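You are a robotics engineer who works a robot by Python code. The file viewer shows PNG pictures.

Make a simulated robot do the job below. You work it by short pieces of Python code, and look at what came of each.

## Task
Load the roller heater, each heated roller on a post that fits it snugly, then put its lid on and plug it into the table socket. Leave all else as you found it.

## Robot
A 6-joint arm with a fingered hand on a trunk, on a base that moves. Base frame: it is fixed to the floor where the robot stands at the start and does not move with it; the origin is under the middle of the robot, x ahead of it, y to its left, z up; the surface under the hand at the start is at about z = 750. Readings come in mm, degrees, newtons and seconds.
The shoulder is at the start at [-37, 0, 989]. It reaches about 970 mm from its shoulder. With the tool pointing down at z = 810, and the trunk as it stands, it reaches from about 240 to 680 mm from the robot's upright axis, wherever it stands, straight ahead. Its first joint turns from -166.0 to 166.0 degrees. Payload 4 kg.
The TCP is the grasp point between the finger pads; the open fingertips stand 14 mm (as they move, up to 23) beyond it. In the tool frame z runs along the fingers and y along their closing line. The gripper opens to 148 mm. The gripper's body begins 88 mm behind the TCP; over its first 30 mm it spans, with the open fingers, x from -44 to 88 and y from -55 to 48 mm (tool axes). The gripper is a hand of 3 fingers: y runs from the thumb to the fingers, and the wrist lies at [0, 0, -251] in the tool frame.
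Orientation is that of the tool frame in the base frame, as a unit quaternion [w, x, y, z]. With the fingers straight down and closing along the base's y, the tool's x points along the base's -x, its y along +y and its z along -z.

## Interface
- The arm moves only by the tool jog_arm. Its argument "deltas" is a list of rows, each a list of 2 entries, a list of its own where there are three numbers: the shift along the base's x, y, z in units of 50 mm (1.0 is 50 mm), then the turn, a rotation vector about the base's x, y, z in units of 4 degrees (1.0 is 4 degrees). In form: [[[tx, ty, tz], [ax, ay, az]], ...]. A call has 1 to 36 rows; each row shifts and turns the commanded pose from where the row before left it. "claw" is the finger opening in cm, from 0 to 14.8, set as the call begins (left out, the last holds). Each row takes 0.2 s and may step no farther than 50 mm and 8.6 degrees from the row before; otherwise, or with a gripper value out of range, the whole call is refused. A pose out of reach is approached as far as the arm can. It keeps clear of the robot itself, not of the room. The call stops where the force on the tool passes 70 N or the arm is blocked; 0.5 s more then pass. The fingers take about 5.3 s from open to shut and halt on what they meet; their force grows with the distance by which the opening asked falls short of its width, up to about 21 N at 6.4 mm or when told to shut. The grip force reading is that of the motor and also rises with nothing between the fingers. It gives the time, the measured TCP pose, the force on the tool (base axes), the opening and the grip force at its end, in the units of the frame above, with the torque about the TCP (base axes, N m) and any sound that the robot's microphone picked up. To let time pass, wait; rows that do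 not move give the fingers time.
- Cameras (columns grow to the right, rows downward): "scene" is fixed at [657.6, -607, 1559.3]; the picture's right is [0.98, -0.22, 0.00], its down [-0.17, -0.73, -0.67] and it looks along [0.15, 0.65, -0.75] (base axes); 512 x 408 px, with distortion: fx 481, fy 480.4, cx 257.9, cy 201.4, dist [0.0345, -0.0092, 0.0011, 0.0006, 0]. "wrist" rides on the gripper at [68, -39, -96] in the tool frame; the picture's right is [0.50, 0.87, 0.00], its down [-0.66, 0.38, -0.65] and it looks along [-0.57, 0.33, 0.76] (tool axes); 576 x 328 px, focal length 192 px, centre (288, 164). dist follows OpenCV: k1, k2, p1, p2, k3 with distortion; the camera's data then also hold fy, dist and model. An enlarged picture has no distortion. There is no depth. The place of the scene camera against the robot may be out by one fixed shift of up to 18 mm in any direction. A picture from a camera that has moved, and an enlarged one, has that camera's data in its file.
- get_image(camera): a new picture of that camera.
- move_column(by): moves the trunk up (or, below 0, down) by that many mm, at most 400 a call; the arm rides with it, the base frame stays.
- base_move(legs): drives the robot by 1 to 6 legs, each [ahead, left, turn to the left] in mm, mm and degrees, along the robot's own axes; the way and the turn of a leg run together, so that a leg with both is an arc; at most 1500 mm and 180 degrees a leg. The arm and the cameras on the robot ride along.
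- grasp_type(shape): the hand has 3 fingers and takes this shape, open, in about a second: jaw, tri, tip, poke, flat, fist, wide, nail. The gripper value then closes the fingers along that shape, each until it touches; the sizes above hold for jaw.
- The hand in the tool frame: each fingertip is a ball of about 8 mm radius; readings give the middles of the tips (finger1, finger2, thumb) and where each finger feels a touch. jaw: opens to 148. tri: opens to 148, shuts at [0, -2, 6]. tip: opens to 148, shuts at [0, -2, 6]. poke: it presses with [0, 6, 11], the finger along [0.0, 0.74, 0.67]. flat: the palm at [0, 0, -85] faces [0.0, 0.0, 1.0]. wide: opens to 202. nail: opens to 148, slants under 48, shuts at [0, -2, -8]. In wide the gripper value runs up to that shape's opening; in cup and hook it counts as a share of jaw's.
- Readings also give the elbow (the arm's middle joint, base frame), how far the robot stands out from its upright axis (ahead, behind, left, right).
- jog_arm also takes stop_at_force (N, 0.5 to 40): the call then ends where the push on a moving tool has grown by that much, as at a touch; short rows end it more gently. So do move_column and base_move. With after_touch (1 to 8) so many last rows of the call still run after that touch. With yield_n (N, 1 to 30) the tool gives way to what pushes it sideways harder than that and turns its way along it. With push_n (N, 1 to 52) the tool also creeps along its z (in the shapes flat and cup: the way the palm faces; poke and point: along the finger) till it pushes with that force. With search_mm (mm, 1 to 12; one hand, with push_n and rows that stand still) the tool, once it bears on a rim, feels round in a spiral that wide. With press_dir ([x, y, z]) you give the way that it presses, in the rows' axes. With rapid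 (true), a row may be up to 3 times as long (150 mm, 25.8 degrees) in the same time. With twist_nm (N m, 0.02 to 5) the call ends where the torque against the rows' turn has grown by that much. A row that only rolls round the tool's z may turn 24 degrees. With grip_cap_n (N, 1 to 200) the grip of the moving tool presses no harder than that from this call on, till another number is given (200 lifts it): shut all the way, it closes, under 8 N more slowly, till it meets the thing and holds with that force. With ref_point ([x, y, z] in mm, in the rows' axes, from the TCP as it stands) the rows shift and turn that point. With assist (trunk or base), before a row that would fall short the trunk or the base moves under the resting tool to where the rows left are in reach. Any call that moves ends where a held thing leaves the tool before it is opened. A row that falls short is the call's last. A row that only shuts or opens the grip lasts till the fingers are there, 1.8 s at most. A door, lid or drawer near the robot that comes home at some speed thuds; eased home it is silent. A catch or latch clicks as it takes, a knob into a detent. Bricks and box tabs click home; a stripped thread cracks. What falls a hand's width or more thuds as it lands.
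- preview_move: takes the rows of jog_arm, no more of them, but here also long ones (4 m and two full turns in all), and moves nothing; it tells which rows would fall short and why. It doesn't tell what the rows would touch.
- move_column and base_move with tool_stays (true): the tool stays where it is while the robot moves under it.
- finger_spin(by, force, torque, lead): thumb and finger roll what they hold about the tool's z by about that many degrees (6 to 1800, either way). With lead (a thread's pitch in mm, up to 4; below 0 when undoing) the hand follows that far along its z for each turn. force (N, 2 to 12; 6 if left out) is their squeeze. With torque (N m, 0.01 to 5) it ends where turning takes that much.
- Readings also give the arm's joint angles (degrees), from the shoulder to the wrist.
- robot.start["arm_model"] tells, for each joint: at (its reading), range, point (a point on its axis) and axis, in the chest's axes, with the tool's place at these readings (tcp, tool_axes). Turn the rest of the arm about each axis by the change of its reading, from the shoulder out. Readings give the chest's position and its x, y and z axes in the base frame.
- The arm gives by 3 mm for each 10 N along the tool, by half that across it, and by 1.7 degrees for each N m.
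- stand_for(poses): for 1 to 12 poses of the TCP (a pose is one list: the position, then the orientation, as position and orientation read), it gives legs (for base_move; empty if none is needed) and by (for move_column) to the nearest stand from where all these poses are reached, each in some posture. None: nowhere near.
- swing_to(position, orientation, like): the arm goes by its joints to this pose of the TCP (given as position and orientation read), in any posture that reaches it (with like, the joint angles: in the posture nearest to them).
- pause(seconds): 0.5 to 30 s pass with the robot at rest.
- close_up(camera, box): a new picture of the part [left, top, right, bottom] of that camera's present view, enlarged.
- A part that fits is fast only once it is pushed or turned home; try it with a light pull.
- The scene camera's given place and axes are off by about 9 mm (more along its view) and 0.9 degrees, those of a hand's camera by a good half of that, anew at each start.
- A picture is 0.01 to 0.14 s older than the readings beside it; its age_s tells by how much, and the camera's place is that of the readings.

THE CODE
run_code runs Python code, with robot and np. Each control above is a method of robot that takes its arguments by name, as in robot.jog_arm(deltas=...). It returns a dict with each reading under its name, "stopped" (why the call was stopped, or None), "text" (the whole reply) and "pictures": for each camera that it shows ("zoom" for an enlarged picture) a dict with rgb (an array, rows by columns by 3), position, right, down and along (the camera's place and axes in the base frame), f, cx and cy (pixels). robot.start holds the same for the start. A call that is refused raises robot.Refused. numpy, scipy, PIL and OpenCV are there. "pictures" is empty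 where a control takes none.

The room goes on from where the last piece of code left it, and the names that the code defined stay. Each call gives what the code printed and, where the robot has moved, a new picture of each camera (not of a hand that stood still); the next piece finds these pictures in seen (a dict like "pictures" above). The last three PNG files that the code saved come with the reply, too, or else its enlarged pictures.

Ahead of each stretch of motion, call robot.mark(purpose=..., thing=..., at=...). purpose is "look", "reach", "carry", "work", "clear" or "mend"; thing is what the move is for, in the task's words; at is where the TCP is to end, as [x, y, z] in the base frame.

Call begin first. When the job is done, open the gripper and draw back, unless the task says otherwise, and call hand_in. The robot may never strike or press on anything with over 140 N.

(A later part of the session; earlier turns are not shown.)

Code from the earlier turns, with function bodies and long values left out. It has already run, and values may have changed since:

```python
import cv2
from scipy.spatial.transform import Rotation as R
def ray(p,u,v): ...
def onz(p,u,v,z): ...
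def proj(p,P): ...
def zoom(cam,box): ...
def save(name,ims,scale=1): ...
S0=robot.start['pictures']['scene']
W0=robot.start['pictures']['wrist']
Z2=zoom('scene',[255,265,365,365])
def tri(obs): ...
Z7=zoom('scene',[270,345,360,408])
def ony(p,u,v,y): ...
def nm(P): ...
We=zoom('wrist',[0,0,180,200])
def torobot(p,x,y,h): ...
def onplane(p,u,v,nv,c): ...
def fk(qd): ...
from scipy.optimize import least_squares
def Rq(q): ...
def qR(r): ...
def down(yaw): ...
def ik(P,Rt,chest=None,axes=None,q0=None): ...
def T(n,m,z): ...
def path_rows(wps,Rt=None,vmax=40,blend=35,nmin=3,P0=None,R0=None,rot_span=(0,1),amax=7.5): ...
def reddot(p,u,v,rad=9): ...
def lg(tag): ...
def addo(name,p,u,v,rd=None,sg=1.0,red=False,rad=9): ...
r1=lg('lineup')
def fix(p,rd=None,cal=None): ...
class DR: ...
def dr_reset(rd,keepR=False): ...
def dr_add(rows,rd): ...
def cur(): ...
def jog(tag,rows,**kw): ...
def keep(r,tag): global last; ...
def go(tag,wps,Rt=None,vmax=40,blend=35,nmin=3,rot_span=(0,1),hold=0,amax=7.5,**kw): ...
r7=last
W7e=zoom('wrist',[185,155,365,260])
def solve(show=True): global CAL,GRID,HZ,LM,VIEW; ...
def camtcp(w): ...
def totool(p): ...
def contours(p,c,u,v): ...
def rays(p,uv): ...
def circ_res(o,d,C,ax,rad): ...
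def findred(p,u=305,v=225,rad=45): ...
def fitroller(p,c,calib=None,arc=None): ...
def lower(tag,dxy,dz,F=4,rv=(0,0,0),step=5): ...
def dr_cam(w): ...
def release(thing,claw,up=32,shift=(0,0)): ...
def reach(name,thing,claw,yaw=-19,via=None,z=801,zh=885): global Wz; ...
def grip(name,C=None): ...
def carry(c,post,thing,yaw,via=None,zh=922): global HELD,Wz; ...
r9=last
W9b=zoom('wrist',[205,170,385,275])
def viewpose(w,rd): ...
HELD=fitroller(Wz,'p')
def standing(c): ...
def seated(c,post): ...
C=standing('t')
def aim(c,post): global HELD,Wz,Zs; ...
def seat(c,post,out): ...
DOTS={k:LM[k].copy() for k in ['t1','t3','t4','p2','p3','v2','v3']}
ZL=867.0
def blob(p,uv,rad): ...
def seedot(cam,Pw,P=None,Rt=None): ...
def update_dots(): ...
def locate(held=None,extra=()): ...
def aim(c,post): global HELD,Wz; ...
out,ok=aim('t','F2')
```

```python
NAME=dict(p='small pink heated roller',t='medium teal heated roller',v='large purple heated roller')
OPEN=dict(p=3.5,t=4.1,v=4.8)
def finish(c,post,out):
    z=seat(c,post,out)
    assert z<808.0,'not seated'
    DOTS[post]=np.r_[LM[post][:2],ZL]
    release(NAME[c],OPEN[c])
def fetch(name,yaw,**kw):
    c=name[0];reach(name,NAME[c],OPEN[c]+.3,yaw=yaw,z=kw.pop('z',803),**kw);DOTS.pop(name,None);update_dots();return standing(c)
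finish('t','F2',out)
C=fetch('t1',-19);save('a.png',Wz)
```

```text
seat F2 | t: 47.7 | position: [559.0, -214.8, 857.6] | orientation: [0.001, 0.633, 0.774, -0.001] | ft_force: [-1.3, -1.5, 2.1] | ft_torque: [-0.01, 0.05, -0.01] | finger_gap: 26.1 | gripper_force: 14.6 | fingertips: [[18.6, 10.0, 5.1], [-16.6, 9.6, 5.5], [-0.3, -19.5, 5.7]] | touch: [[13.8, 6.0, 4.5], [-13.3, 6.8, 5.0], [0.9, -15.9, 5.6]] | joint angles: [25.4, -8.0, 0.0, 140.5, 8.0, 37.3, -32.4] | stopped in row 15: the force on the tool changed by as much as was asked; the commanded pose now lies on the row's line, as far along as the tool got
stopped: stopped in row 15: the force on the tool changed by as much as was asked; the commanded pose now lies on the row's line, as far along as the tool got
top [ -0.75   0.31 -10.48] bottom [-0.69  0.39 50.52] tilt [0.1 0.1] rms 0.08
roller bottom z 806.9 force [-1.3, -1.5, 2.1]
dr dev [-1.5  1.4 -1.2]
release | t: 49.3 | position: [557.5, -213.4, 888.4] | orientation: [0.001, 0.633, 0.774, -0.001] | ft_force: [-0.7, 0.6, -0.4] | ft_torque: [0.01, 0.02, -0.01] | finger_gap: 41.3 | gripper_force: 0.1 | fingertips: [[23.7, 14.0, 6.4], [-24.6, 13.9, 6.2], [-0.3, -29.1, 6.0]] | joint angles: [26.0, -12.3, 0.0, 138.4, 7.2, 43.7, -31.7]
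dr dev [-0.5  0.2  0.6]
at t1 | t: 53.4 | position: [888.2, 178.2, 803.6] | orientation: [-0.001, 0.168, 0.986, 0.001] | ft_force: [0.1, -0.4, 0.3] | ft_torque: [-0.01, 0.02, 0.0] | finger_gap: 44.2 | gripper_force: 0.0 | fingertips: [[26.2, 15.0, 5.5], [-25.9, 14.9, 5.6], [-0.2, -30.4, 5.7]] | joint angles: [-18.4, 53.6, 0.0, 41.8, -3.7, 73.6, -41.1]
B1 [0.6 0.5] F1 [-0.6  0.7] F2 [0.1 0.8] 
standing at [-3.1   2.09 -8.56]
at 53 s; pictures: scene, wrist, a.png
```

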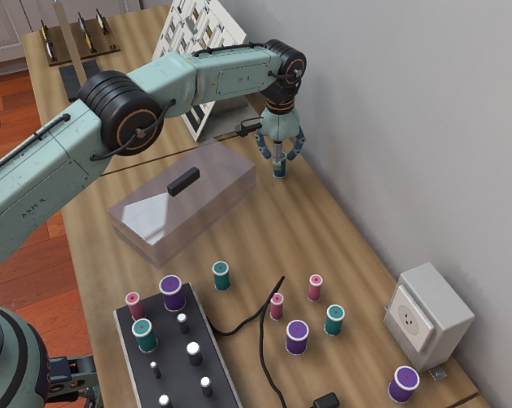

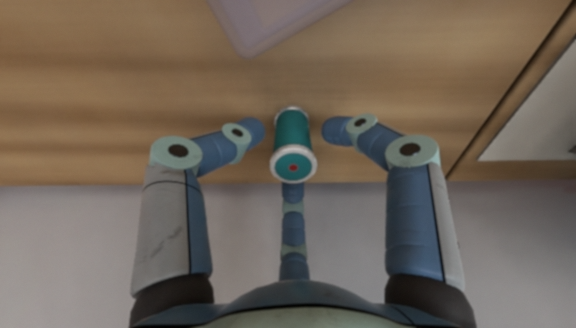

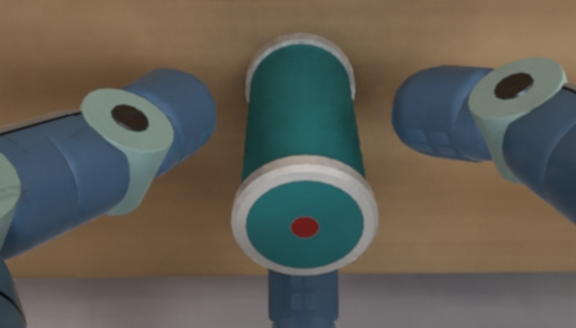

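```python
GC=np.array([-0.7,1.7,0])
grip('t1',C)
out,ok=carry('t','B2',NAME['t'],-12,zh=925)
if ok: finish('t','B2',out)
```

```text
dr dev [-0.  -0.7  0.7]
grip t1 | t: 54.4 | position: [890.6, 177.1, 803.9] | orientation: [-0.001, 0.168, 0.986, 0.001] | ft_force: [0.1, 0.3, 0.4] | mean force: [0.16, -0.12, 0.06] | ft_torque: [0.01, -0.01, 0.01] | finger_gap: 24.3 | gripper_force: 12.3 | fingertips: [[20.2, 11.5, 6.4], [-19.4, 11.2, 6.5], [-0.1, -20.5, 6.6]] | touch: [[13.1, 9.3, 5.0], [-12.7, 9.3, 6.7], [0.2, -13.3, 7.7]] | joint angles: [-18.3, 54.2, 0.0, 40.5, -3.6, 74.4, -41.3]
top [-0.42  1.99 -7.86] bottom [-0.54  2.   53.14] tilt [-0.1  0. ] rms 0.08
dr dev [ 0.8 -1.3  0.9]
over B2 | t: 58.3 | position: [621.9, -205.8, 925.9] | orientation: [0.0, 0.105, 0.994, -0.001] | ft_force: [0.4, -0.2, 0.1] | ft_torque: [-0.01, -0.01, -0.01] | finger_gap: 26.3 | gripper_force: 13.7 | fingertips: [[18.8, 10.5, 4.4], [-17.8, 9.8, 5.1], [-0.4, -17.4, 5.8]] | touch: [[12.4, 9.1, 5.4], [-13.2, 9.2, 5.3], [0.0, -13.9, 5.3]] | joint angles: [21.8, -7.7, 0.0, 125.2, 5.2, 51.9, -92.2]
top [-0.48  2.7  -9.27] bottom [-0.35  1.68 51.72] tilt [ 0.1 -1. ] rms 0.08
locate ['t3', 't4', 'p2', 'p3', 'v2', 'F1', 'F2'] scene dx [ 0.2   0.76 -0.2   0.05 -0.04  0.  ] max res 0.9
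tilt fix rv [ 1.04 -0.35  0.  ] corr [ -0.36   0.86 -22.66] ok True
seat B2 | t: 61.9 | position: [621.3, -204.2, 857.9] | orientation: [0.0, 0.106, 0.994, -0.002] | ft_force: [-0.5, -1.8, 2.3] | ft_torque: [-0.02, -0.01, 0.01] | finger_gap: 25.5 | gripper_force: 14.1 | fingertips: [[18.8, 10.5, 4.4], [-17.8, 9.8, 5.1], [-0.4, -17.4, 5.8]] | touch: [[13.4, 8.8, 4.9], [-12.5, 9.4, 5.1], [0.5, -13.3, 4.9]] | joint angles: [20.7, -0.8, 0.0, 130.3, 5.9, 39.8, -92.4] | stopped in row 14: the force on the tool changed by as much as was asked; the commanded pose now lies on the row's line, as far along as the tool got
stopped: stopped in row 14: the force on the tool changed by as much as was asked; the commanded pose now lies on the row's line, as far along as the tool got
top [-0.59  2.24 -9.22] bottom [-0.5   2.29 51.78] tilt [0.1 0. ] rms 0.09
roller bottom z 806.6 force [-0.5, -1.8, 2.3]
dr dev [-1.2 -0.9 -0.8]
release | t: 63.5 | position: [620.1, -205.1, 889.1] | orientation: [0.0, 0.105, 0.994, -0.002] | ft_force: [0.0, 0.0, -0.3] | ft_torque: [0.01, 0.02, 0.03] | finger_gap: 42.0 | gripper_force: 0.0 | fingertips: [[25.1, 14.6, 5.2], [-24.5, 14.2, 5.2], [0.0, -28.8, 5.7]] | joint angles: [21.2, -4.6, 0.0, 128.4, 5.5, 45.6, -92.2]
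at 64 s; pictures: scene, wrist, a.png
```

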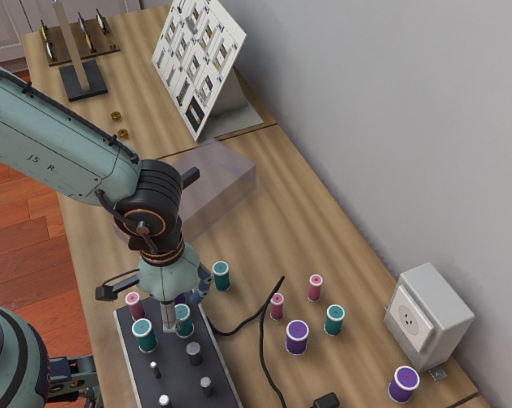

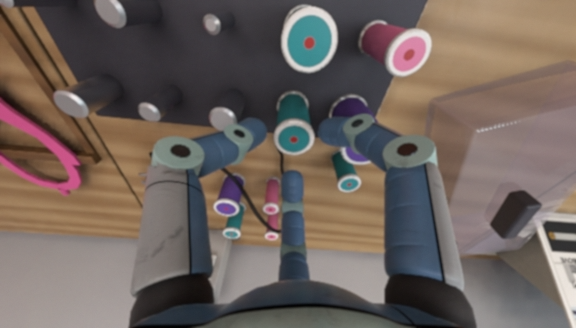

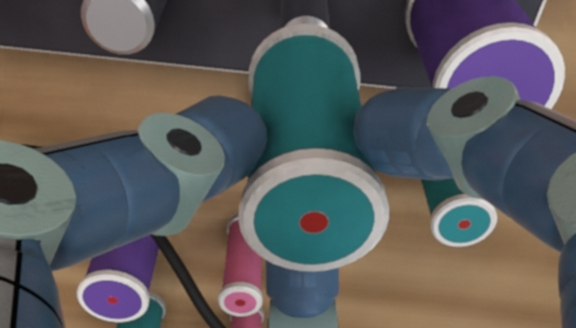

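```python
def vfix(p,rd):
    q_=fix(p,rd)
    if rd is not None and rd['t'] in VIEW:
        v=VIEW[rd['t']];M=R.from_rotvec(np.radians(v[3:])).as_matrix();q_['position']=q_['position']+v[:3]
        for k in('right','down','along'): q_[k]=M@q_[k]
    return q_
from scipy.interpolate import CubicSpline
from scipy.spatial import cKDTree
CO=[(vfix(Z2,None),[(0,455),(60,415),(120,352),(245,205),(293,101),(240,175),(180,280),(140,350),(120,420),(112,480),(113,600),(108,720),(125,810)]),
(vfix(Z7,None),[(0,465),(45,560),(110,630),(150,740),(178,815)]),
(vfix(We,r1),[(235,255),(262,300),(270,350),(282,400),(280,450),(268,480),(235,493),(190,497),(145,483),(100,455),(60,415),(35,370),(22,320),(0,265)]),
(vfix(W7e,r7),[(472,20),(500,75),(522,150),(548,225),(559,295),(535,350),(465,381),(400,358),(330,305),(275,240),(215,152)]),
(vfix(W9b,r9),[(1050,255),(980,235),(900,204),(820,192),(740,205),(690,240)])]
X0=np.array([[705,-190,754],[730,-184,754],[765,-170,757],[790,-155,765],[808,-142,785],[812,-148,812],[797,-172,835],[775,-198,838],[755,-225,820],[748,-255,795],[748,-285,772],[755,-320,758],[758,-350,754]],float)
tt=np.arange(len(X0));ts=np.linspace(0,len(X0)-1,900)
def f(x):
    X=x.reshape(-1,3);Cv=CubicSpline(tt,X)(ts);out=[]
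    for p,uvs in CO:
        o,d=rays(p,np.array(uvs,float)/2);D=np.linalg.norm(np.cross((Cv-o)[None],d[:,None]),axis=2);out+=list(D.min(1))
    return np.r_[out,.08*np.diff(X,3,axis=0).ravel(),.01*(X-X0).ravel()]
s=least_squares(f,X0.ravel(),diff_step=1e-3,max_nfev=40);CORD=CubicSpline(tt,s.x.reshape(-1,3))(ts);print(s.x.reshape(-1,3).round(0),np.abs(s.fun[:49]).max())
# finger model (radial, z in the tool frame)
def fingerpts(P,yaw,rt):
    prof=np.array([[rt,5.5],[rt+16,-10],[rt*.55+44,-40],[40,-88]]);pr=np.vstack([np.linspace(prof[i],prof[i+1],8) for i in range(3)])
    pts=[np.c_[pr[:,0]*np.cos(a),pr[:,0]*np.sin(a),pr[:,1]] for a in np.radians([30,150,-90])]
    return P+down(yaw).apply(np.vstack(pts))
def clear(name,yaw,rt,others):
    P=np.r_[LM[name][:2],803]-down(yaw).apply(GC);F=np.vstack([fingerpts(P+[0,0,h],yaw,rt) for h in range(0,60,5)])
    dc=cKDTree(CORD).query(F)[0].min()-9-3.3;out=[round(dc,1)]
    for k in others:
        rr=np.linalg.norm(F[:,:2]-LM[k][:2],axis=1)-dict(p=12,t=15.5,v=19)[k[0]];out.append(round(np.hypot(np.maximum(rr,0),np.maximum(F[:,2]-812,0)).min()-9,1))
    return out
for nme,rt,oth in(('p3',25,['v2','p2']),('v2',33,['p3','t3']),('p2',27,['p3','t3'])):
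    print(nme,[(y,[float(a) for a in clear(nme,y,rt,oth)]) for y in range(-109,11,10)])
    print(' horizontal gap of cord above top',np.linalg.norm(CORD[CORD[:,2]>800][:,:2]-LM[nme][:2],axis=1).min())
Z16=zoom('scene',[370,255,480,385]);save('a.png',Z16,2)
```

```text
[[ 665. -234.  759.]
 [ 707. -199.  752.]
 [ 748. -177.  757.]
 [ 784. -158.  771.]
 [ 807. -144.  794.]
 [ 811. -147.  820.]
 [ 800. -166.  840.]
 [ 777. -193.  844.]
 [ 756. -218.  832.]
 [ 747. -242.  809.]
 [ 740. -272.  791.]
 [ 747. -308.  781.]
 [ 761. -357.  770.]] 1.9833413021921404
p3 [(-109, [-6.3, 1.1, 27.5]), (-99, [-10.6, 0.7, 34.3]), (-89, [-9.8, 3.0, 41.7]), (-79, [-5.5, 7.6, 49.1]), (-69, [-2.5, 13.7, 47.3]), (-59, [-6.8, 20.6, 40.1]), (-49, [-11.4, 27.4, 33.0]), (-39, [-8.8, 29.0, 26.7]), (-29, [-3.9, 21.7, 21.6]), (-19, [0.5, 14.3, 18.7]), (-9, [3.7, 7.3, 18.6]), (1, [0.2, 1.7, 21.2])]
 horizontal gap of cord above top 2.9299265748799024
v2 [(-109, [-6.4, 34.8, 17.1]), (-99, [-2.6, 33.5, 25.5]), (-89, [1.6, 25.8, 34.0]), (-79, [6.9, 17.4, 41.8]), (-69, [13.0, 9.4, 36.1]), (-59, [5.7, 2.7, 27.9]), (-49, [-1.4, -0.7, 19.6]), (-39, [-6.8, 0.3, 12.1]), (-29, [-10.5, 5.4, 6.2]), (-19, [-10.9, 12.9, 3.3]), (-9, [-10.2, 21.2, 4.0]), (1, [-7.2, 29.7, 8.3])]
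 horizontal gap of cord above top 61.49858740612732
p2 [(-109, [0.2, 30.7, 5.1]), (-99, [-4.1, 23.4, 6.3]), (-89, [-4.4, 17.7, 10.2]), (-79, [-0.1, 14.5, 16.1]), (-69, [7.9, 14.5, 23.0]), (-59, [17.4, 17.7, 30.3]), (-49, [27.5, 23.5, 37.2]), (-39, [34.2, 30.7, 31.4]), (-29, [27.2, 38.5, 23.6]), (-19, [19.9, 46.4, 15.9]), (-9, [12.6, 44.1, 9.1]), (1, [5.8, 36.5, 4.1])]
 horizontal gap of cord above top 60.48314572746354
at 64 s; pictures: a.png
```

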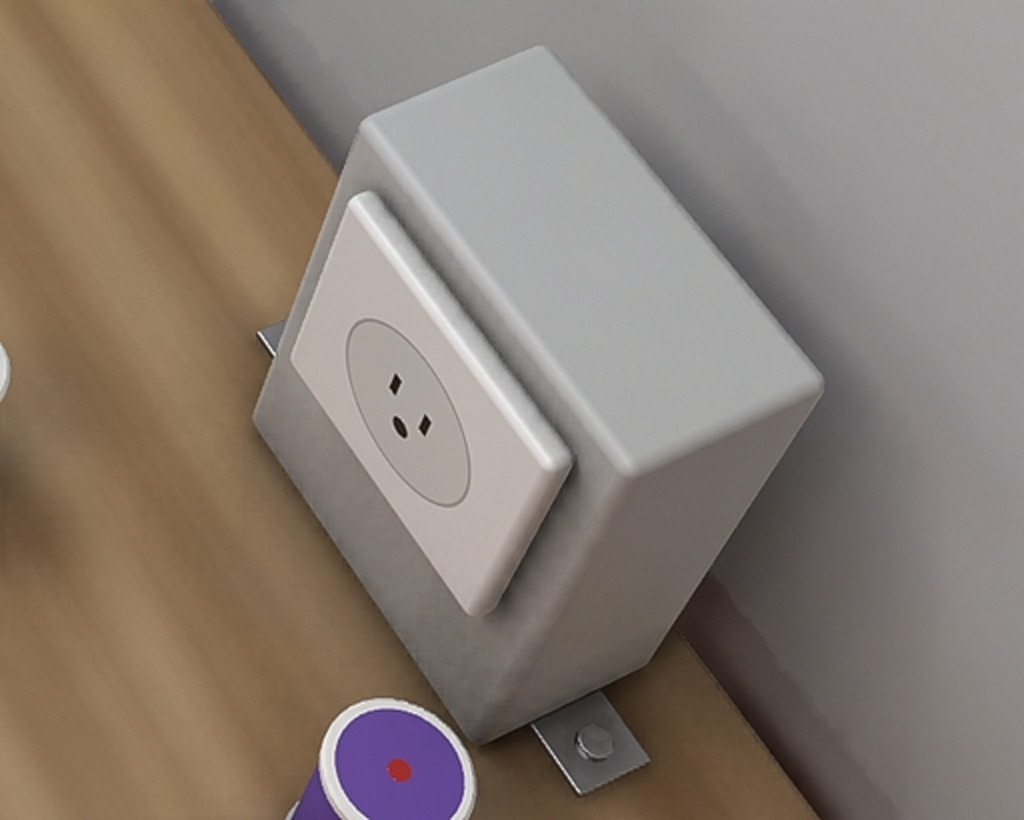

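```python
z16=fix(Z16)
def vert(p,uv,B):
    o,d=ray(p,uv[0]/2,uv[1]/2);s_=np.dot(B[:2]-o[:2],d[:2])/np.dot(d[:2],d[:2]);return o+s_*d
b1=onz(z16,483/2,745/2,751);b2=onz(z16,252/2,420/2,751);b3=onz(z16,648/2,665/2,751)
print(nm(b1),nm(b2),nm(b3),nm(vert(z16,(628,473),b1)),nm(vert(z16,(362,120),b2)),nm(vert(z16,(825,383),b3)),nm(LM['v3']))
C=fetch('p2',-39,zh=895);save('a.png',Wz)
```

```text
[ 917.9 -529.2  751. ] [ 915.5 -421.6  751. ] [ 973.  -529.2  751. ] [ 916.7 -527.   904.7] [ 915.3 -421.4  908.5] [ 972.5 -528.2  907.6] [ 866.7 -540.8  811.8]
dr dev [ 0.6  1.4 -0.2]
at p2 | t: 66.2 | position: [868.6, -160.6, 802.8] | orientation: [-0.001, 0.333, 0.943, 0.002] | ft_force: [0.5, -0.1, -0.6] | ft_torque: [-0.01, 0.01, 0.02] | finger_gap: 37.9 | gripper_force: 0.0 | fingertips: [[23.8, 13.5, 6.3], [-22.8, 12.7, 6.2], [0.7, -26.0, 5.8]] | joint angles: [12.0, 34.1, 0.0, 80.5, 3.3, 54.2, -54.5]
B1 [0.7 0.5] F1 [-0.6  0.8] F2 [0.2 0.8] B2 [0.3 0.7] 
standing at [-2.8  -0.24 -9.15]
at 66 s; pictures: scene, wrist, a.png
```

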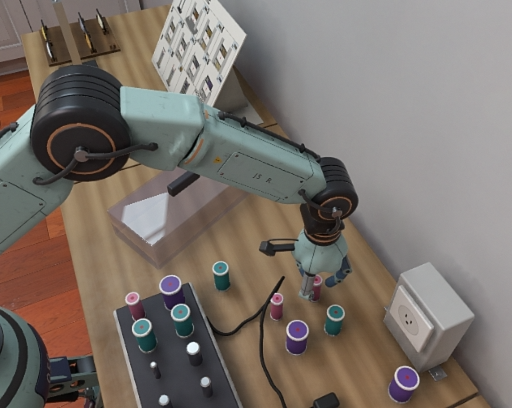

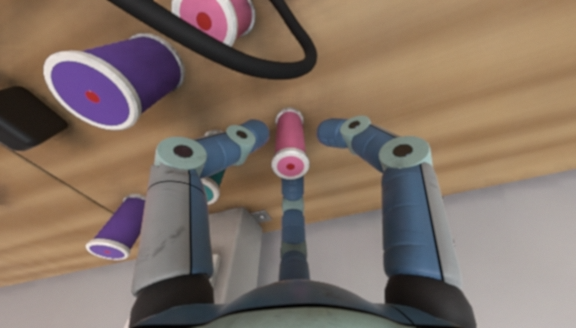

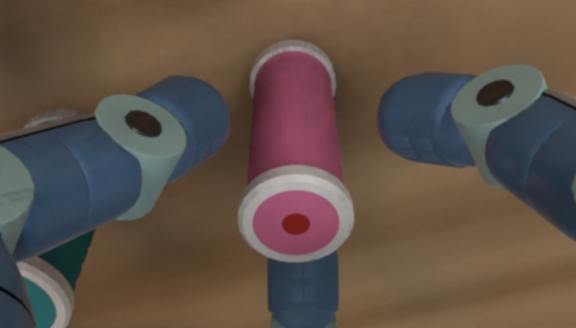

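```python
rp2=last;Wp2=robot.get_image(camera='wrist')['pictures']['wrist']
grip('p2',C)
out,ok=carry('p','F3',NAME['p'],-80,zh=925)
if ok: finish('p','F3',out)
```

```text
dr dev [-0.6  1.5 -0.3]
grip p2 | t: 67.3 | position: [868.1, -162.6, 802.3] | orientation: [-0.001, 0.333, 0.943, 0.002] | ft_force: [0.4, 0.3, -0.4] | mean force: [0.22, -0.07, 0.2] | ft_torque: [-0.03, 0.0, 0.05] | finger_gap: 18.5 | gripper_force: 14.5 | fingertips: [[15.1, 7.6, 5.5], [-15.0, 8.7, 6.3], [-0.3, -17.6, 5.2]] | touch: [[10.3, 6.4, 5.9], [-9.7, 5.5, 5.3], [0.5, -12.0, 5.4]] | joint angles: [12.3, 34.2, 0.0, 80.2, 3.4, 54.4, -54.8]
top [-1.35  0.73 -8.75] bottom [-1.05  0.78 52.25] tilt [0.3 0. ] rms 0.08
dr dev [ 1.7 -0.8  0.8]
over F3 | t: 70.6 | position: [571.2, -271.4, 925.8] | orientation: [-0.001, 0.643, 0.766, -0.001] | ft_force: [-0.6, 0.2, 0.2] | ft_torque: [-0.01, 0.01, -0.05] | finger_gap: 20.8 | gripper_force: 14.2 | fingertips: [[15.1, 7.6, 4.9], [-14.7, 8.0, 4.2], [0.3, -17.1, 5.4]] | touch: [[9.7, 5.7, 4.7], [-9.5, 6.3, 5.2], [1.8, -11.2, 4.8]] | joint angles: [37.1, -10.7, 0.0, 130.2, 8.8, 51.6, -41.6]
top [ -1.5    0.78 -10.32] bottom [-0.4   0.47 50.67] tilt [ 1.  -0.3] rms 0.07
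locate ['t3', 't4', 'p3', 'B1', 'F2', 'B2'] scene dx [ 0.8   1.19 -0.66 -0.03  0.01 -0.01] max res 0.6
tilt fix rv [-0.93 -0.56 -0.  ] corr [ -2.1   -0.41 -23.11] ok True
seat F3 | t: 74.5 | position: [567.1, -272.2, 856.6] | orientation: [-0.001, 0.643, 0.766, -0.001] | ft_force: [0.1, -0.4, 3.3] | ft_torque: [0.01, 0.0, -0.02] | finger_gap: 21.1 | gripper_force: 13.8 | fingertips: [[15.1, 7.6, 4.9], [-15.2, 9.1, 5.2], [-0.3, -16.5, 5.0]] | touch: [[9.5, 7.2, 5.1], [-9.7, 7.2, 4.5], [1.0, -10.7, 4.4]] | joint angles: [35.8, -3.5, 0.0, 136.1, 10.7, 38.6, -43.3] | stopped in row 15: the force on the tool changed by as much as was asked; the commanded pose now lies on the row's line, as far along as the tool got
stopped: stopped in row 15: the force on the tool changed by as much as was asked; the commanded pose now lies on the row's line, as far along as the tool got
top [ -1.17   1.31 -10.67] bottom [-1.25  1.24 50.33] tilt [-0.1 -0.1] rms 0.08
roller bottom z 806.1 force [0.1, -0.4, 3.3]
dr dev [0.7 1.5 0.8]
release | t: 76.1 | position: [567.8, -270.7, 889.4] | orientation: [-0.001, 0.643, 0.766, -0.001] | ft_force: [1.0, 0.2, 0.0] | ft_torque: [-0.02, -0.04, 0.03] | finger_gap: 33.8 | gripper_force: 0.0 | fingertips: [[22.1, 13.3, 6.0], [-22.9, 12.7, 5.7], [0.0, -24.9, 5.4]] | joint angles: [36.4, -7.7, 0.0, 133.9, 9.6, 44.8, -42.2]
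at 76 s; pictures: scene, wrist, a.png
```

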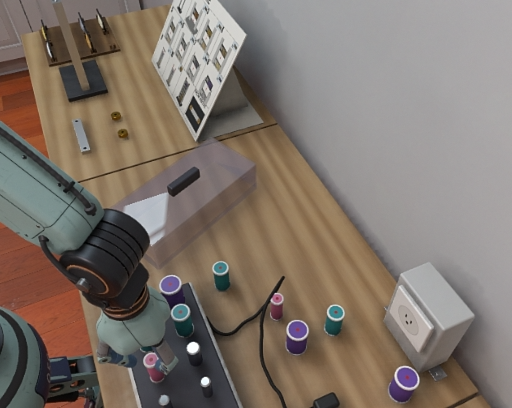

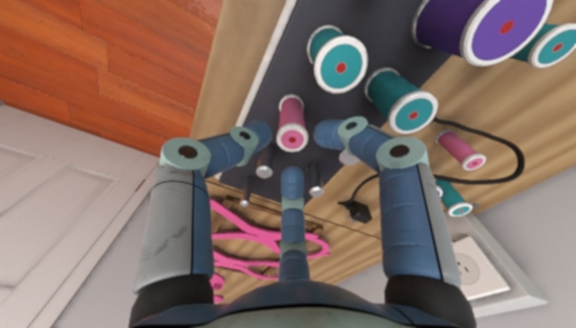

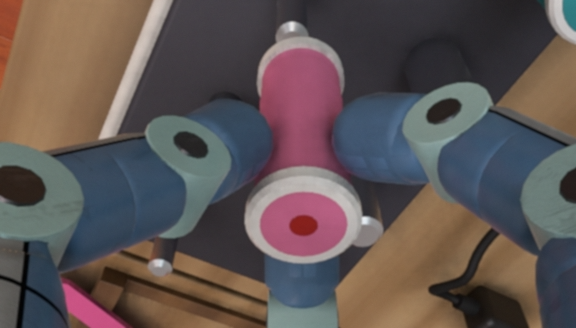

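```python
def wpose(p,P,Rt):
    t=totool(p);t['position']=P+Rt.apply(t['position'])
    for k in('right','down','along'): t[k]=Rt.apply(t[k])
    return t
P,Rt,ok=locate();SockA=wpose(zoom('wrist',[430,225,550,305]),P,Rt);PlugA=wpose(zoom('wrist',[315,180,400,235]),P,Rt)
C=fetch('v2',-71,zh=900)
P,Rt,ok=locate();WvB=wpose(robot.get_image(camera='wrist')['pictures']['wrist'],P,Rt)
save('a.png',WvB,2);save('b.png',SockA,2);save('c.png',PlugA,2)
```

```text
locate ['t3', 't4', 'p3', 'B1', 'F2', 'B2', 'F3'] - dx [ 0.38  0.78 -0.31 -0.02 -0.11 -0.04] max res 0.6
dr dev [ 2.9 -0.5  0.5]
at v2 | t: 78.7 | position: [810.1, -249.3, 803.5] | orientation: [0.002, 0.582, 0.813, 0.0] | ft_force: [0.0, 0.1, -0.3] | ft_torque: [0.01, -0.01, 0.01] | finger_gap: 49.6 | gripper_force: 0.1 | fingertips: [[29.1, 16.8, 6.5], [-29.3, 15.5, 6.2], [-0.1, -33.0, 5.8]] | joint angles: [21.7, 27.7, 0.0, 93.5, 5.6, 48.0, -33.5]
B1 [0.6 0.5] F1 [-0.6  0.8] F2 [0.2 0.8] B2 [0.3 0.7] F3 [-0.3  0.2] 
standing at [-0.48 -1.53 -8.  ]
locate ['t3', 'p3'] - dx [-0.32  1.9  -0.25 -0.01  0.01  0.03] max res 0.4
at 79 s; pictures: scene, wrist, a.png, b.png, c.png
```

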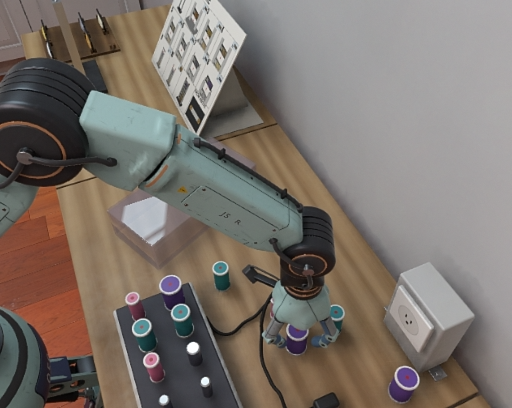

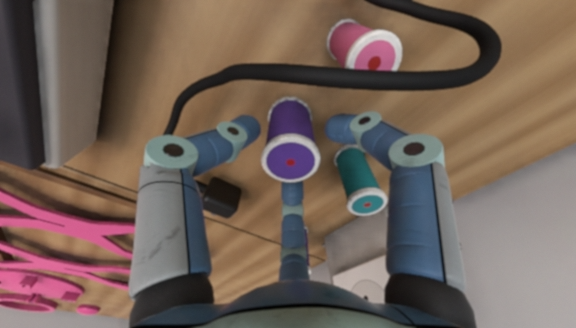

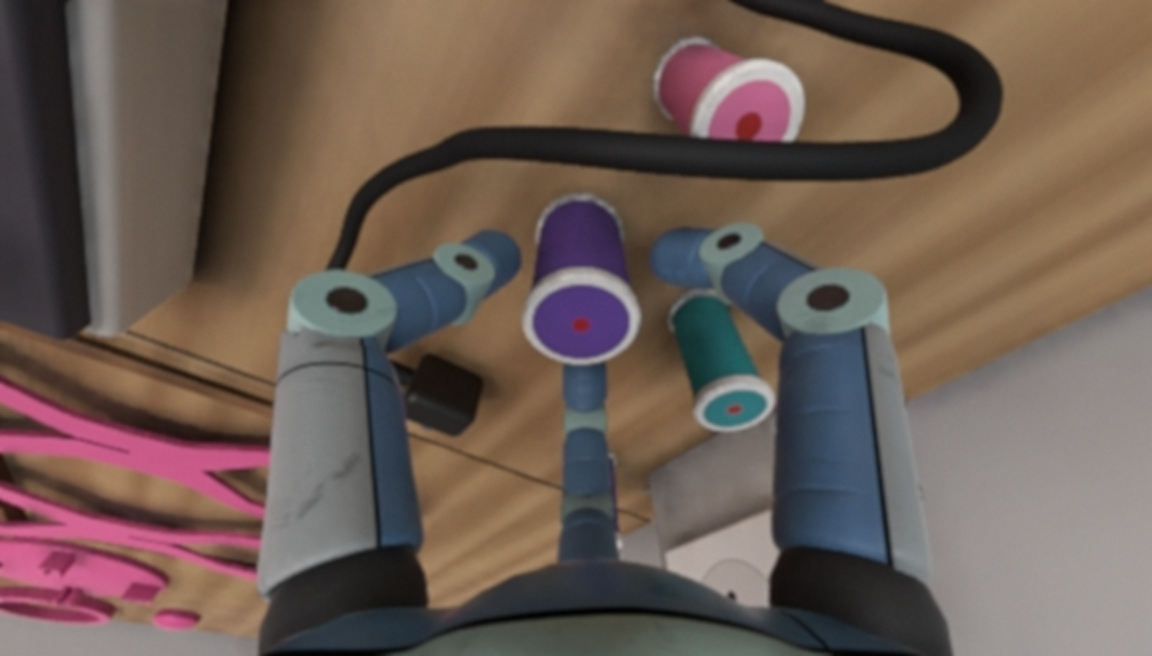

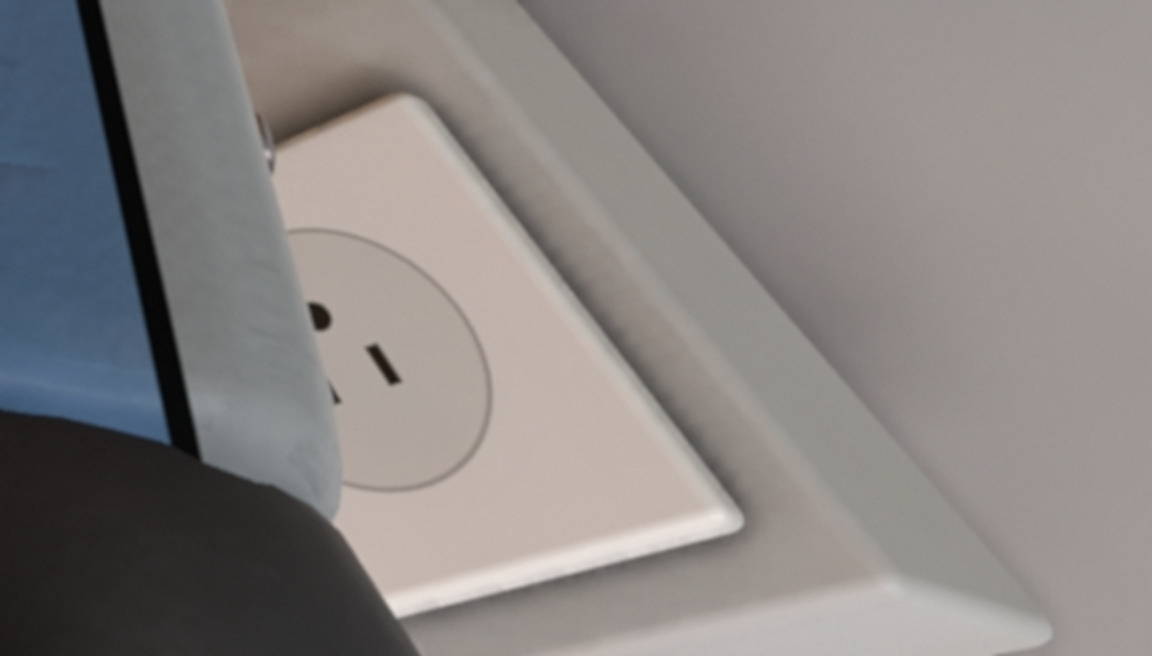

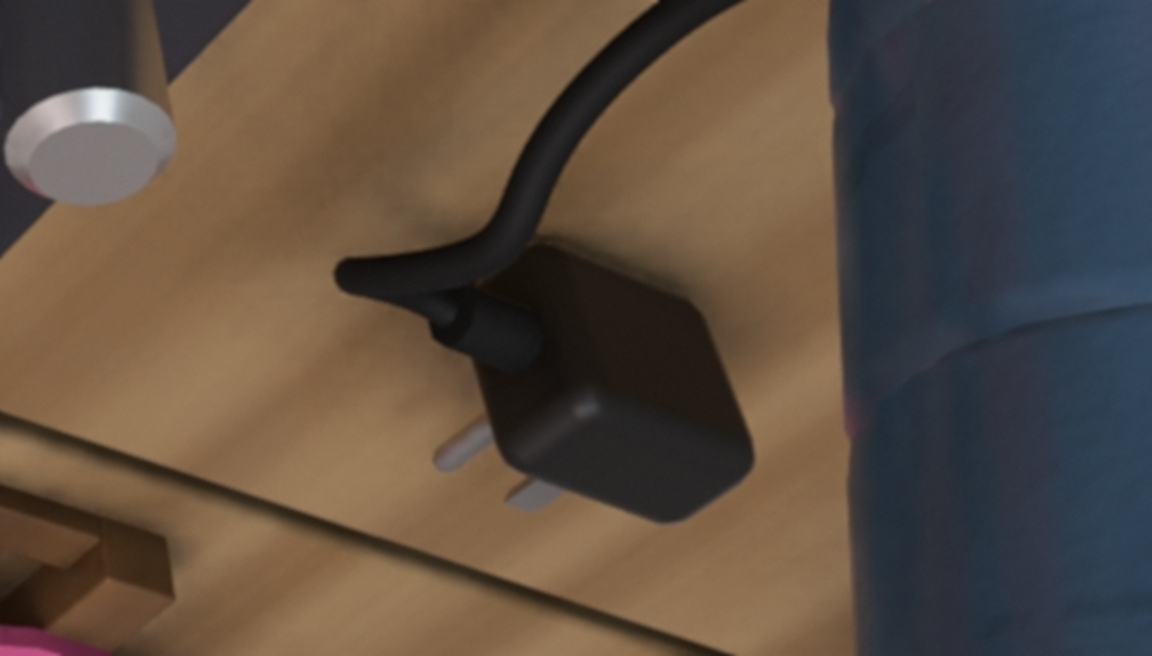

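```python
PlugB=wpose(zoom('wrist',[180,165,270,225]),P,Rt)
grip('v2',C)
out,ok=carry('v','B3',NAME['v'],-15,zh=925)
if ok: finish('v','B3',out)
```

```text
dr dev [ 0.6 -0.5  0.5]
grip v2 | t: 79.8 | position: [806.4, -250.6, 804.3] | orientation: [0.002, 0.582, 0.813, 0.0] | ft_force: [0.1, 0.1, -0.4] | mean force: [0.13, -0.41, 0.38] | ft_torque: [0.02, 0.01, -0.02] | finger_gap: 32.0 | gripper_force: 14.0 | fingertips: [[20.4, 12.4, 4.7], [-21.9, 13.2, 5.0], [0.7, -21.4, 4.7]] | touch: [[15.1, 10.7, 5.0], [-17.1, 10.8, 4.6], [0.2, -15.7, 5.7]] | joint angles: [21.9, 27.4, 0.0, 94.2, 5.7, 47.7, -33.7]
top [-1.81  2.48 -8.02] bottom [-1.15  2.15 52.97] tilt [ 0.6 -0.3] rms 0.09
dr dev [-5.  -0.4 -0.3]
over B3 | t: 82.7 | position: [626.5, -261.5, 924.7] | orientation: [-0.002, 0.131, 0.991, 0.003] | ft_force: [-0.3, -0.1, -1.1] | ft_torque: [0.01, 0.01, 0.02] | finger_gap: 32.2 | gripper_force: 13.8 | fingertips: [[20.4, 12.4, 4.7], [-21.9, 13.2, 5.0], [0.7, -21.4, 4.7]] | touch: [[15.2, 10.8, 4.8], [-17.4, 11.3, 4.9], [0.0, -15.2, 5.5]] | joint angles: [31.3, -3.9, 0.0, 121.9, 7.7, 52.8, -100.0]
top [-1.78  2.74 -8.3 ] bottom [-1.18  2.22 52.7 ] tilt [ 0.6 -0.5] rms 0.08
locate ['t3', 'p3', 'B1', 'F1', 'F2', 'F3'] scene dx [ 0.89  0.37 -1.07 -0.01  0.01 -0.  ] max res 0.8
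tilt fix rv [ 0.01 -0.95  0.  ] corr [  3.21  -0.47 -19.32] ok True
dr dev [-0.8 -0.3  0.9]
seat B3 | t: 86.0 | position: [633.0, -262.2, 859.7] | orientation: [0.0, 0.13, 0.991, 0.001] | ft_force: [-3.8, -0.8, 2.4] | ft_torque: [0.01, 0.0, 0.02] | finger_gap: 32.8 | gripper_force: 13.8 | fingertips: [[20.4, 11.8, 5.0], [-21.0, 12.3, 5.0], [0.6, -22.1, 4.6]] | touch: [[15.5, 9.7, 4.9], [-15.9, 11.0, 4.5], [-0.7, -16.5, 4.5]] | joint angles: [29.9, 2.7, 0.0, 126.1, 8.7, 41.6, -100.5]
stopped: None
top [-1.15  2.16 -8.61] bottom [-1.01  2.   52.39] tilt [ 0.1 -0.1] rms 0.08
roller bottom z 806.9 force [-3.8, -0.8, 2.4]
dr dev [0.6 0.  0.3]
release | t: 87.7 | position: [633.9, -262.0, 891.3] | orientation: [0.001, 0.131, 0.991, 0.001] | ft_force: [-0.1, 0.7, -0.5] | ft_torque: [-0.04, -0.01, 0.01] | finger_gap: 48.0 | gripper_force: 0.1 | fingertips: [[27.9, 15.7, 6.2], [-28.3, 16.2, 6.4], [-0.2, -31.8, 5.6]] | joint angles: [30.5, -0.4, 0.0, 123.7, 8.2, 47.0, -100.1]
at 88 s; pictures: scene, wrist, a.png
```

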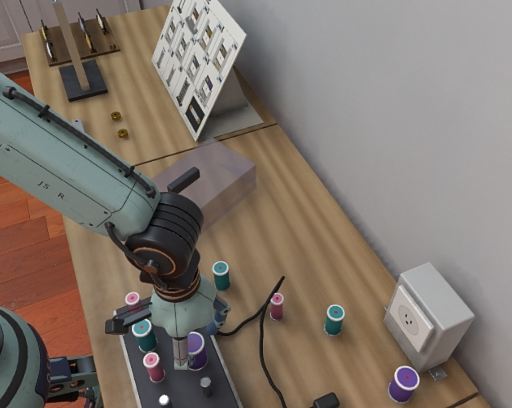

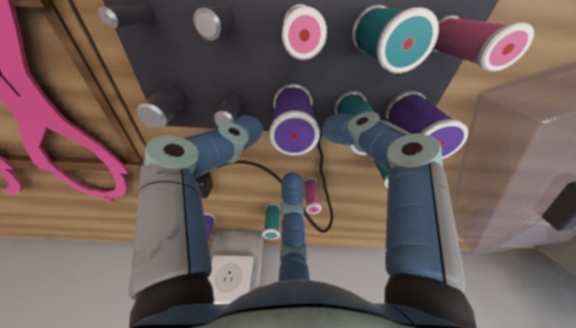

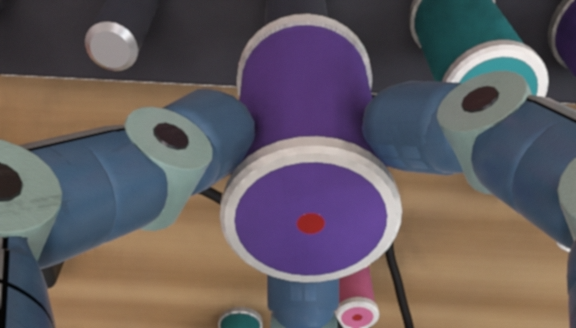

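```python
P,Rt,ok=locate();SockB=wpose(zoom('wrist',[185,248,281,304]),P,Rt);HeatB=wpose(robot.get_image(camera='wrist')['pictures']['wrist'],P,Rt)
C=fetch('t3',-13,zh=895)
assert np.linalg.norm((C-GC)[:2])<5
P,Rt,ok=locate();WtB=wpose(robot.get_image(camera='wrist')['pictures']['wrist'],P,Rt)
grip('t3',C)
out,ok=carry('t','B4',NAME['t'],-12,zh=925)
if ok: finish('t','B4',out)
save('b.png',SockB,2);save('c.png',WtB,2)
```

```text
locate ['t3', 'p3', 'B1', 'F1', 'F2', 'F3', 'B3'] - dx [ 0.69  0.6  -0.39  0.02 -0.1  -0.07] max res 1.7
dr dev [ 0.  -0.2 -0.1]
at t3 | t: 90.3 | position: [881.3, -233.9, 802.6] | orientation: [0.0, 0.114, 0.993, -0.003] | ft_force: [-0.1, 0.0, 0.0] | ft_torque: [-0.03, -0.04, -0.02] | finger_gap: 42.9 | gripper_force: 0.2 | fingertips: [[26.6, 15.0, 6.2], [-25.3, 14.4, 6.4], [-0.1, -30.2, 5.9]] | joint angles: [18.8, 37.0, 0.0, 75.2, 4.1, 56.9, -87.2]
B1 [0.7 0.5] F1 [-0.6  0.8] F2 [0.2 0.8] B2 [0.3 0.7] F3 [-0.2  0.2] B3 [0.7 0.2] 
standing at [-1.59  0.99 -9.07]
locate ['p3', 'v3'] - dx [-0.16  1.04  0.1   0.03  0.03 -0.  ] max res 0.5
dr dev [-0.4 -0.1  0.2]
grip t3 | t: 91.8 | position: [881.0, -234.1, 803.0] | orientation: [0.0, 0.114, 0.993, -0.003] | ft_force: [-0.1, -0.3, -0.2] | mean force: [0.16, -0.2, 0.05] | ft_torque: [-0.01, -0.04, 0.03] | finger_gap: 25.5 | gripper_force: 14.2 | fingertips: [[20.2, 11.0, 5.2], [-18.8, 9.9, 6.5], [-0.9, -17.4, 4.9]] | touch: [[13.6, 8.8, 4.9], [-13.3, 8.1, 6.3], [0.1, -13.6, 5.3]] | joint angles: [18.9, 36.9, 0.0, 75.3, 4.1, 56.9, -87.2]
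top [-0.51  2.7  -9.02] bottom [-0.63  2.09 51.97] tilt [-0.1 -0.6] rms 0.08
dr dev [ 0.2  3.6 -0.7]
over B4 | t: 94.6 | position: [643.5, -314.4, 924.6] | orientation: [-0.002, 0.101, 0.995, 0.0] | ft_force: [-0.1, -0.2, -0.4] | ft_torque: [0.0, 0.05, 0.02] | finger_gap: 25.0 | gripper_force: 14.2 | fingertips: [[20.2, 11.0, 5.2], [-17.0, 10.0, 5.1], [-0.9, -17.4, 4.9]] | touch: [[13.8, 9.5, 4.2], [-12.9, 7.5, 5.0], [-0.1, -13.3, 4.5]] | joint angles: [38.4, 1.1, 0.0, 115.9, 8.8, 54.3, -111.0]
top [-0.3   2.44 -9.11] bottom [-0.68  2.68 51.89] tilt [-0.4  0.2] rms 0.09
locate ['p3', 'v3', 'B1', 'F1', 'F2', 'B2', 'F3'] - dx [ 0.29 -0.24 -0.05 -0.01 -0.08 -0.  ] max res 0.5
tilt fix rv [-0.22  0.31  0.  ] corr [ -0.76  -3.48 -21.5 ] ok True
seat B4 | t: 98.3 | position: [644.0, -319.0, 857.4] | orientation: [-0.002, 0.101, 0.995, 0.0] | ft_force: [-0.8, -0.5, 1.9] | ft_torque: [0.0, -0.02, 0.02] | finger_gap: 25.6 | gripper_force: 13.8 | fingertips: [[20.2, 11.0, 5.2], [-18.1, 10.5, 4.8], [-0.9, -17.4, 4.9]] | touch: [[14.2, 9.8, 4.8], [-13.1, 8.5, 5.7], [0.8, -12.2, 5.0]] | joint angles: [37.6, 7.6, 0.0, 120.2, 10.2, 43.7, -112.5] | stopped in row 14: the force on the tool changed by as much as was asked; the commanded pose now lies on the row's line, as far along as the tool got
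stopped: stopped in row 14: the force on the tool changed by as much as was asked; the commanded pose now lies on the row's line, as far along as the tool got
top [-0.42  2.96 -9.36] bottom [-0.67  2.94 51.64] tilt [-0.2 -0. ] rms 0.09
roller bottom z 805.9 force [-0.8, -0.5, 1.9]
dr dev [-0.9 -1.3  1.3]
release | t: 99.9 | position: [643.1, -320.3, 890.7] | orientation: [-0.002, 0.101, 0.995, -0.001] | ft_force: [-0.5, 0.9, -0.5] | ft_torque: [-0.01, -0.03, 0.02] | finger_gap: 42.3 | gripper_force: 0.0 | fingertips: [[25.3, 13.6, 5.3], [-24.8, 14.9, 5.6], [-0.1, -28.1, 5.7]] | joint angles: [38.1, 4.2, 0.0, 118.5, 9.4, 48.7, -111.8]
at 100 s; pictures: scene, wrist, a.png, b.png, c.png
```

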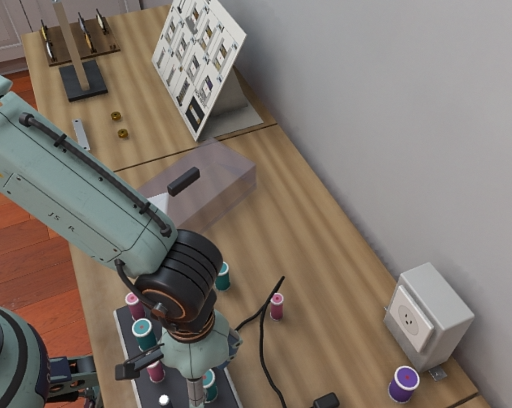

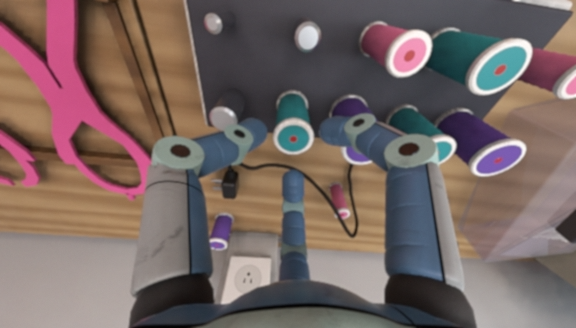

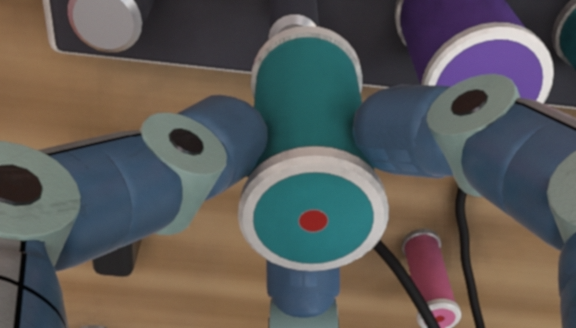

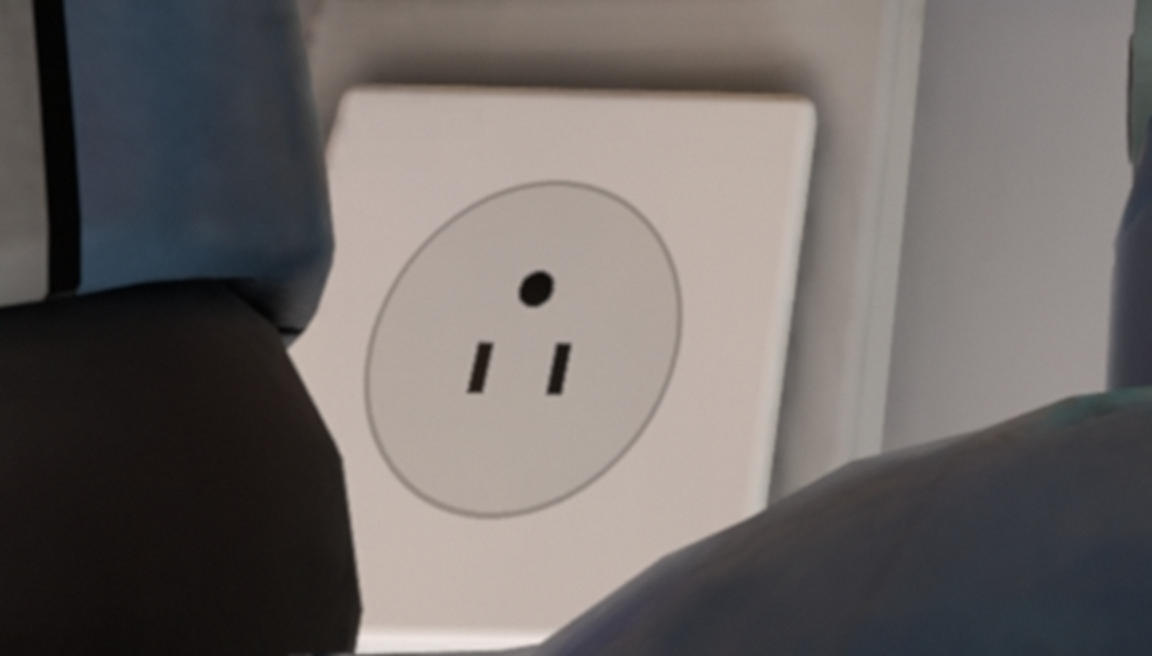

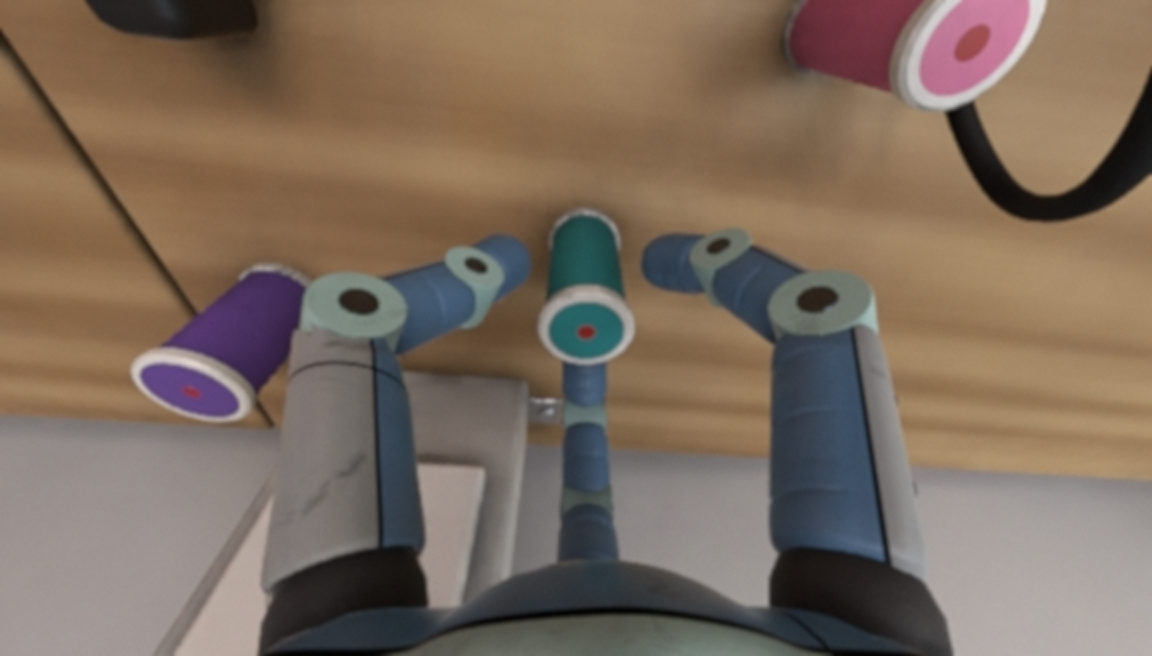

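```python
P,Rt,ok=locate();SockC=wpose(zoom('wrist',[200,248,296,304]),P,Rt);PlugC=wpose(zoom('wrist',[185,150,281,206]),P,Rt);HeatC=wpose(robot.get_image(camera='wrist')['pictures']['wrist'],P,Rt)
HeatC1=wpose(zoom('wrist',[150,0,400,150]),P,Rt)
TILT=R.from_euler('x',-8,degrees=True)
Rv=down(-49)*TILT;print('tool z',nm(Rv.apply([0,0,100])))
Pg=LM['v3']-Rv.apply(GC);Pg[2]=804
robot.mark(purpose='reach',thing=NAME['v'],at=Pg.round(1).tolist())
p=cur()[0]
r=go('above v3',[p+[40,-5,16],[Pg[0]-12,Pg[1]-8,885],[Pg[0],Pg[1],836]],Rv,blend=40,claw=5.0,rot_span=(0,.8))
P,Rt,ok=locate();print(P,Pg-P)
Zs=zoom('scene',[330,270,480,408]);save('a.png',Zs,2)
```

```text
locate ['p3', 'v3', 'B1', 'F2', 'F3', 'B4'] - dx [ 0.12  1.47 -0.82  0.   -0.06 -0.02] max res 1.2
tool z [ 12.1   7.  -99. ]
dr dev [-0.6 -3.3 -2.2]
above v3 | t: 102.8 | position: [951.6, -369.3, 833.8] | orientation: [0.029, 0.416, 0.907, 0.064] | ft_force: [-0.7, 0.7, 0.0] | ft_torque: [0.04, -0.01, 0.01] | finger_gap: 51.0 | gripper_force: 0.1 | fingertips: [[28.2, 16.3, 4.9], [-29.5, 17.2, 6.6], [0.1, -32.7, 6.0]] | joint angles: [32.0, 52.7, 0.0, 41.1, 13.7, 73.0, -65.3]
locate ['v3'] - dx [-0.21  1.79 -0.29  0.01  0.    0.  ] max res 0.8
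[ 951.45919305 -367.02253293  834.19462055] [  0.7361598    0.98690131 -30.19462055]
at 103 s; pictures: scene, wrist, a.png
```

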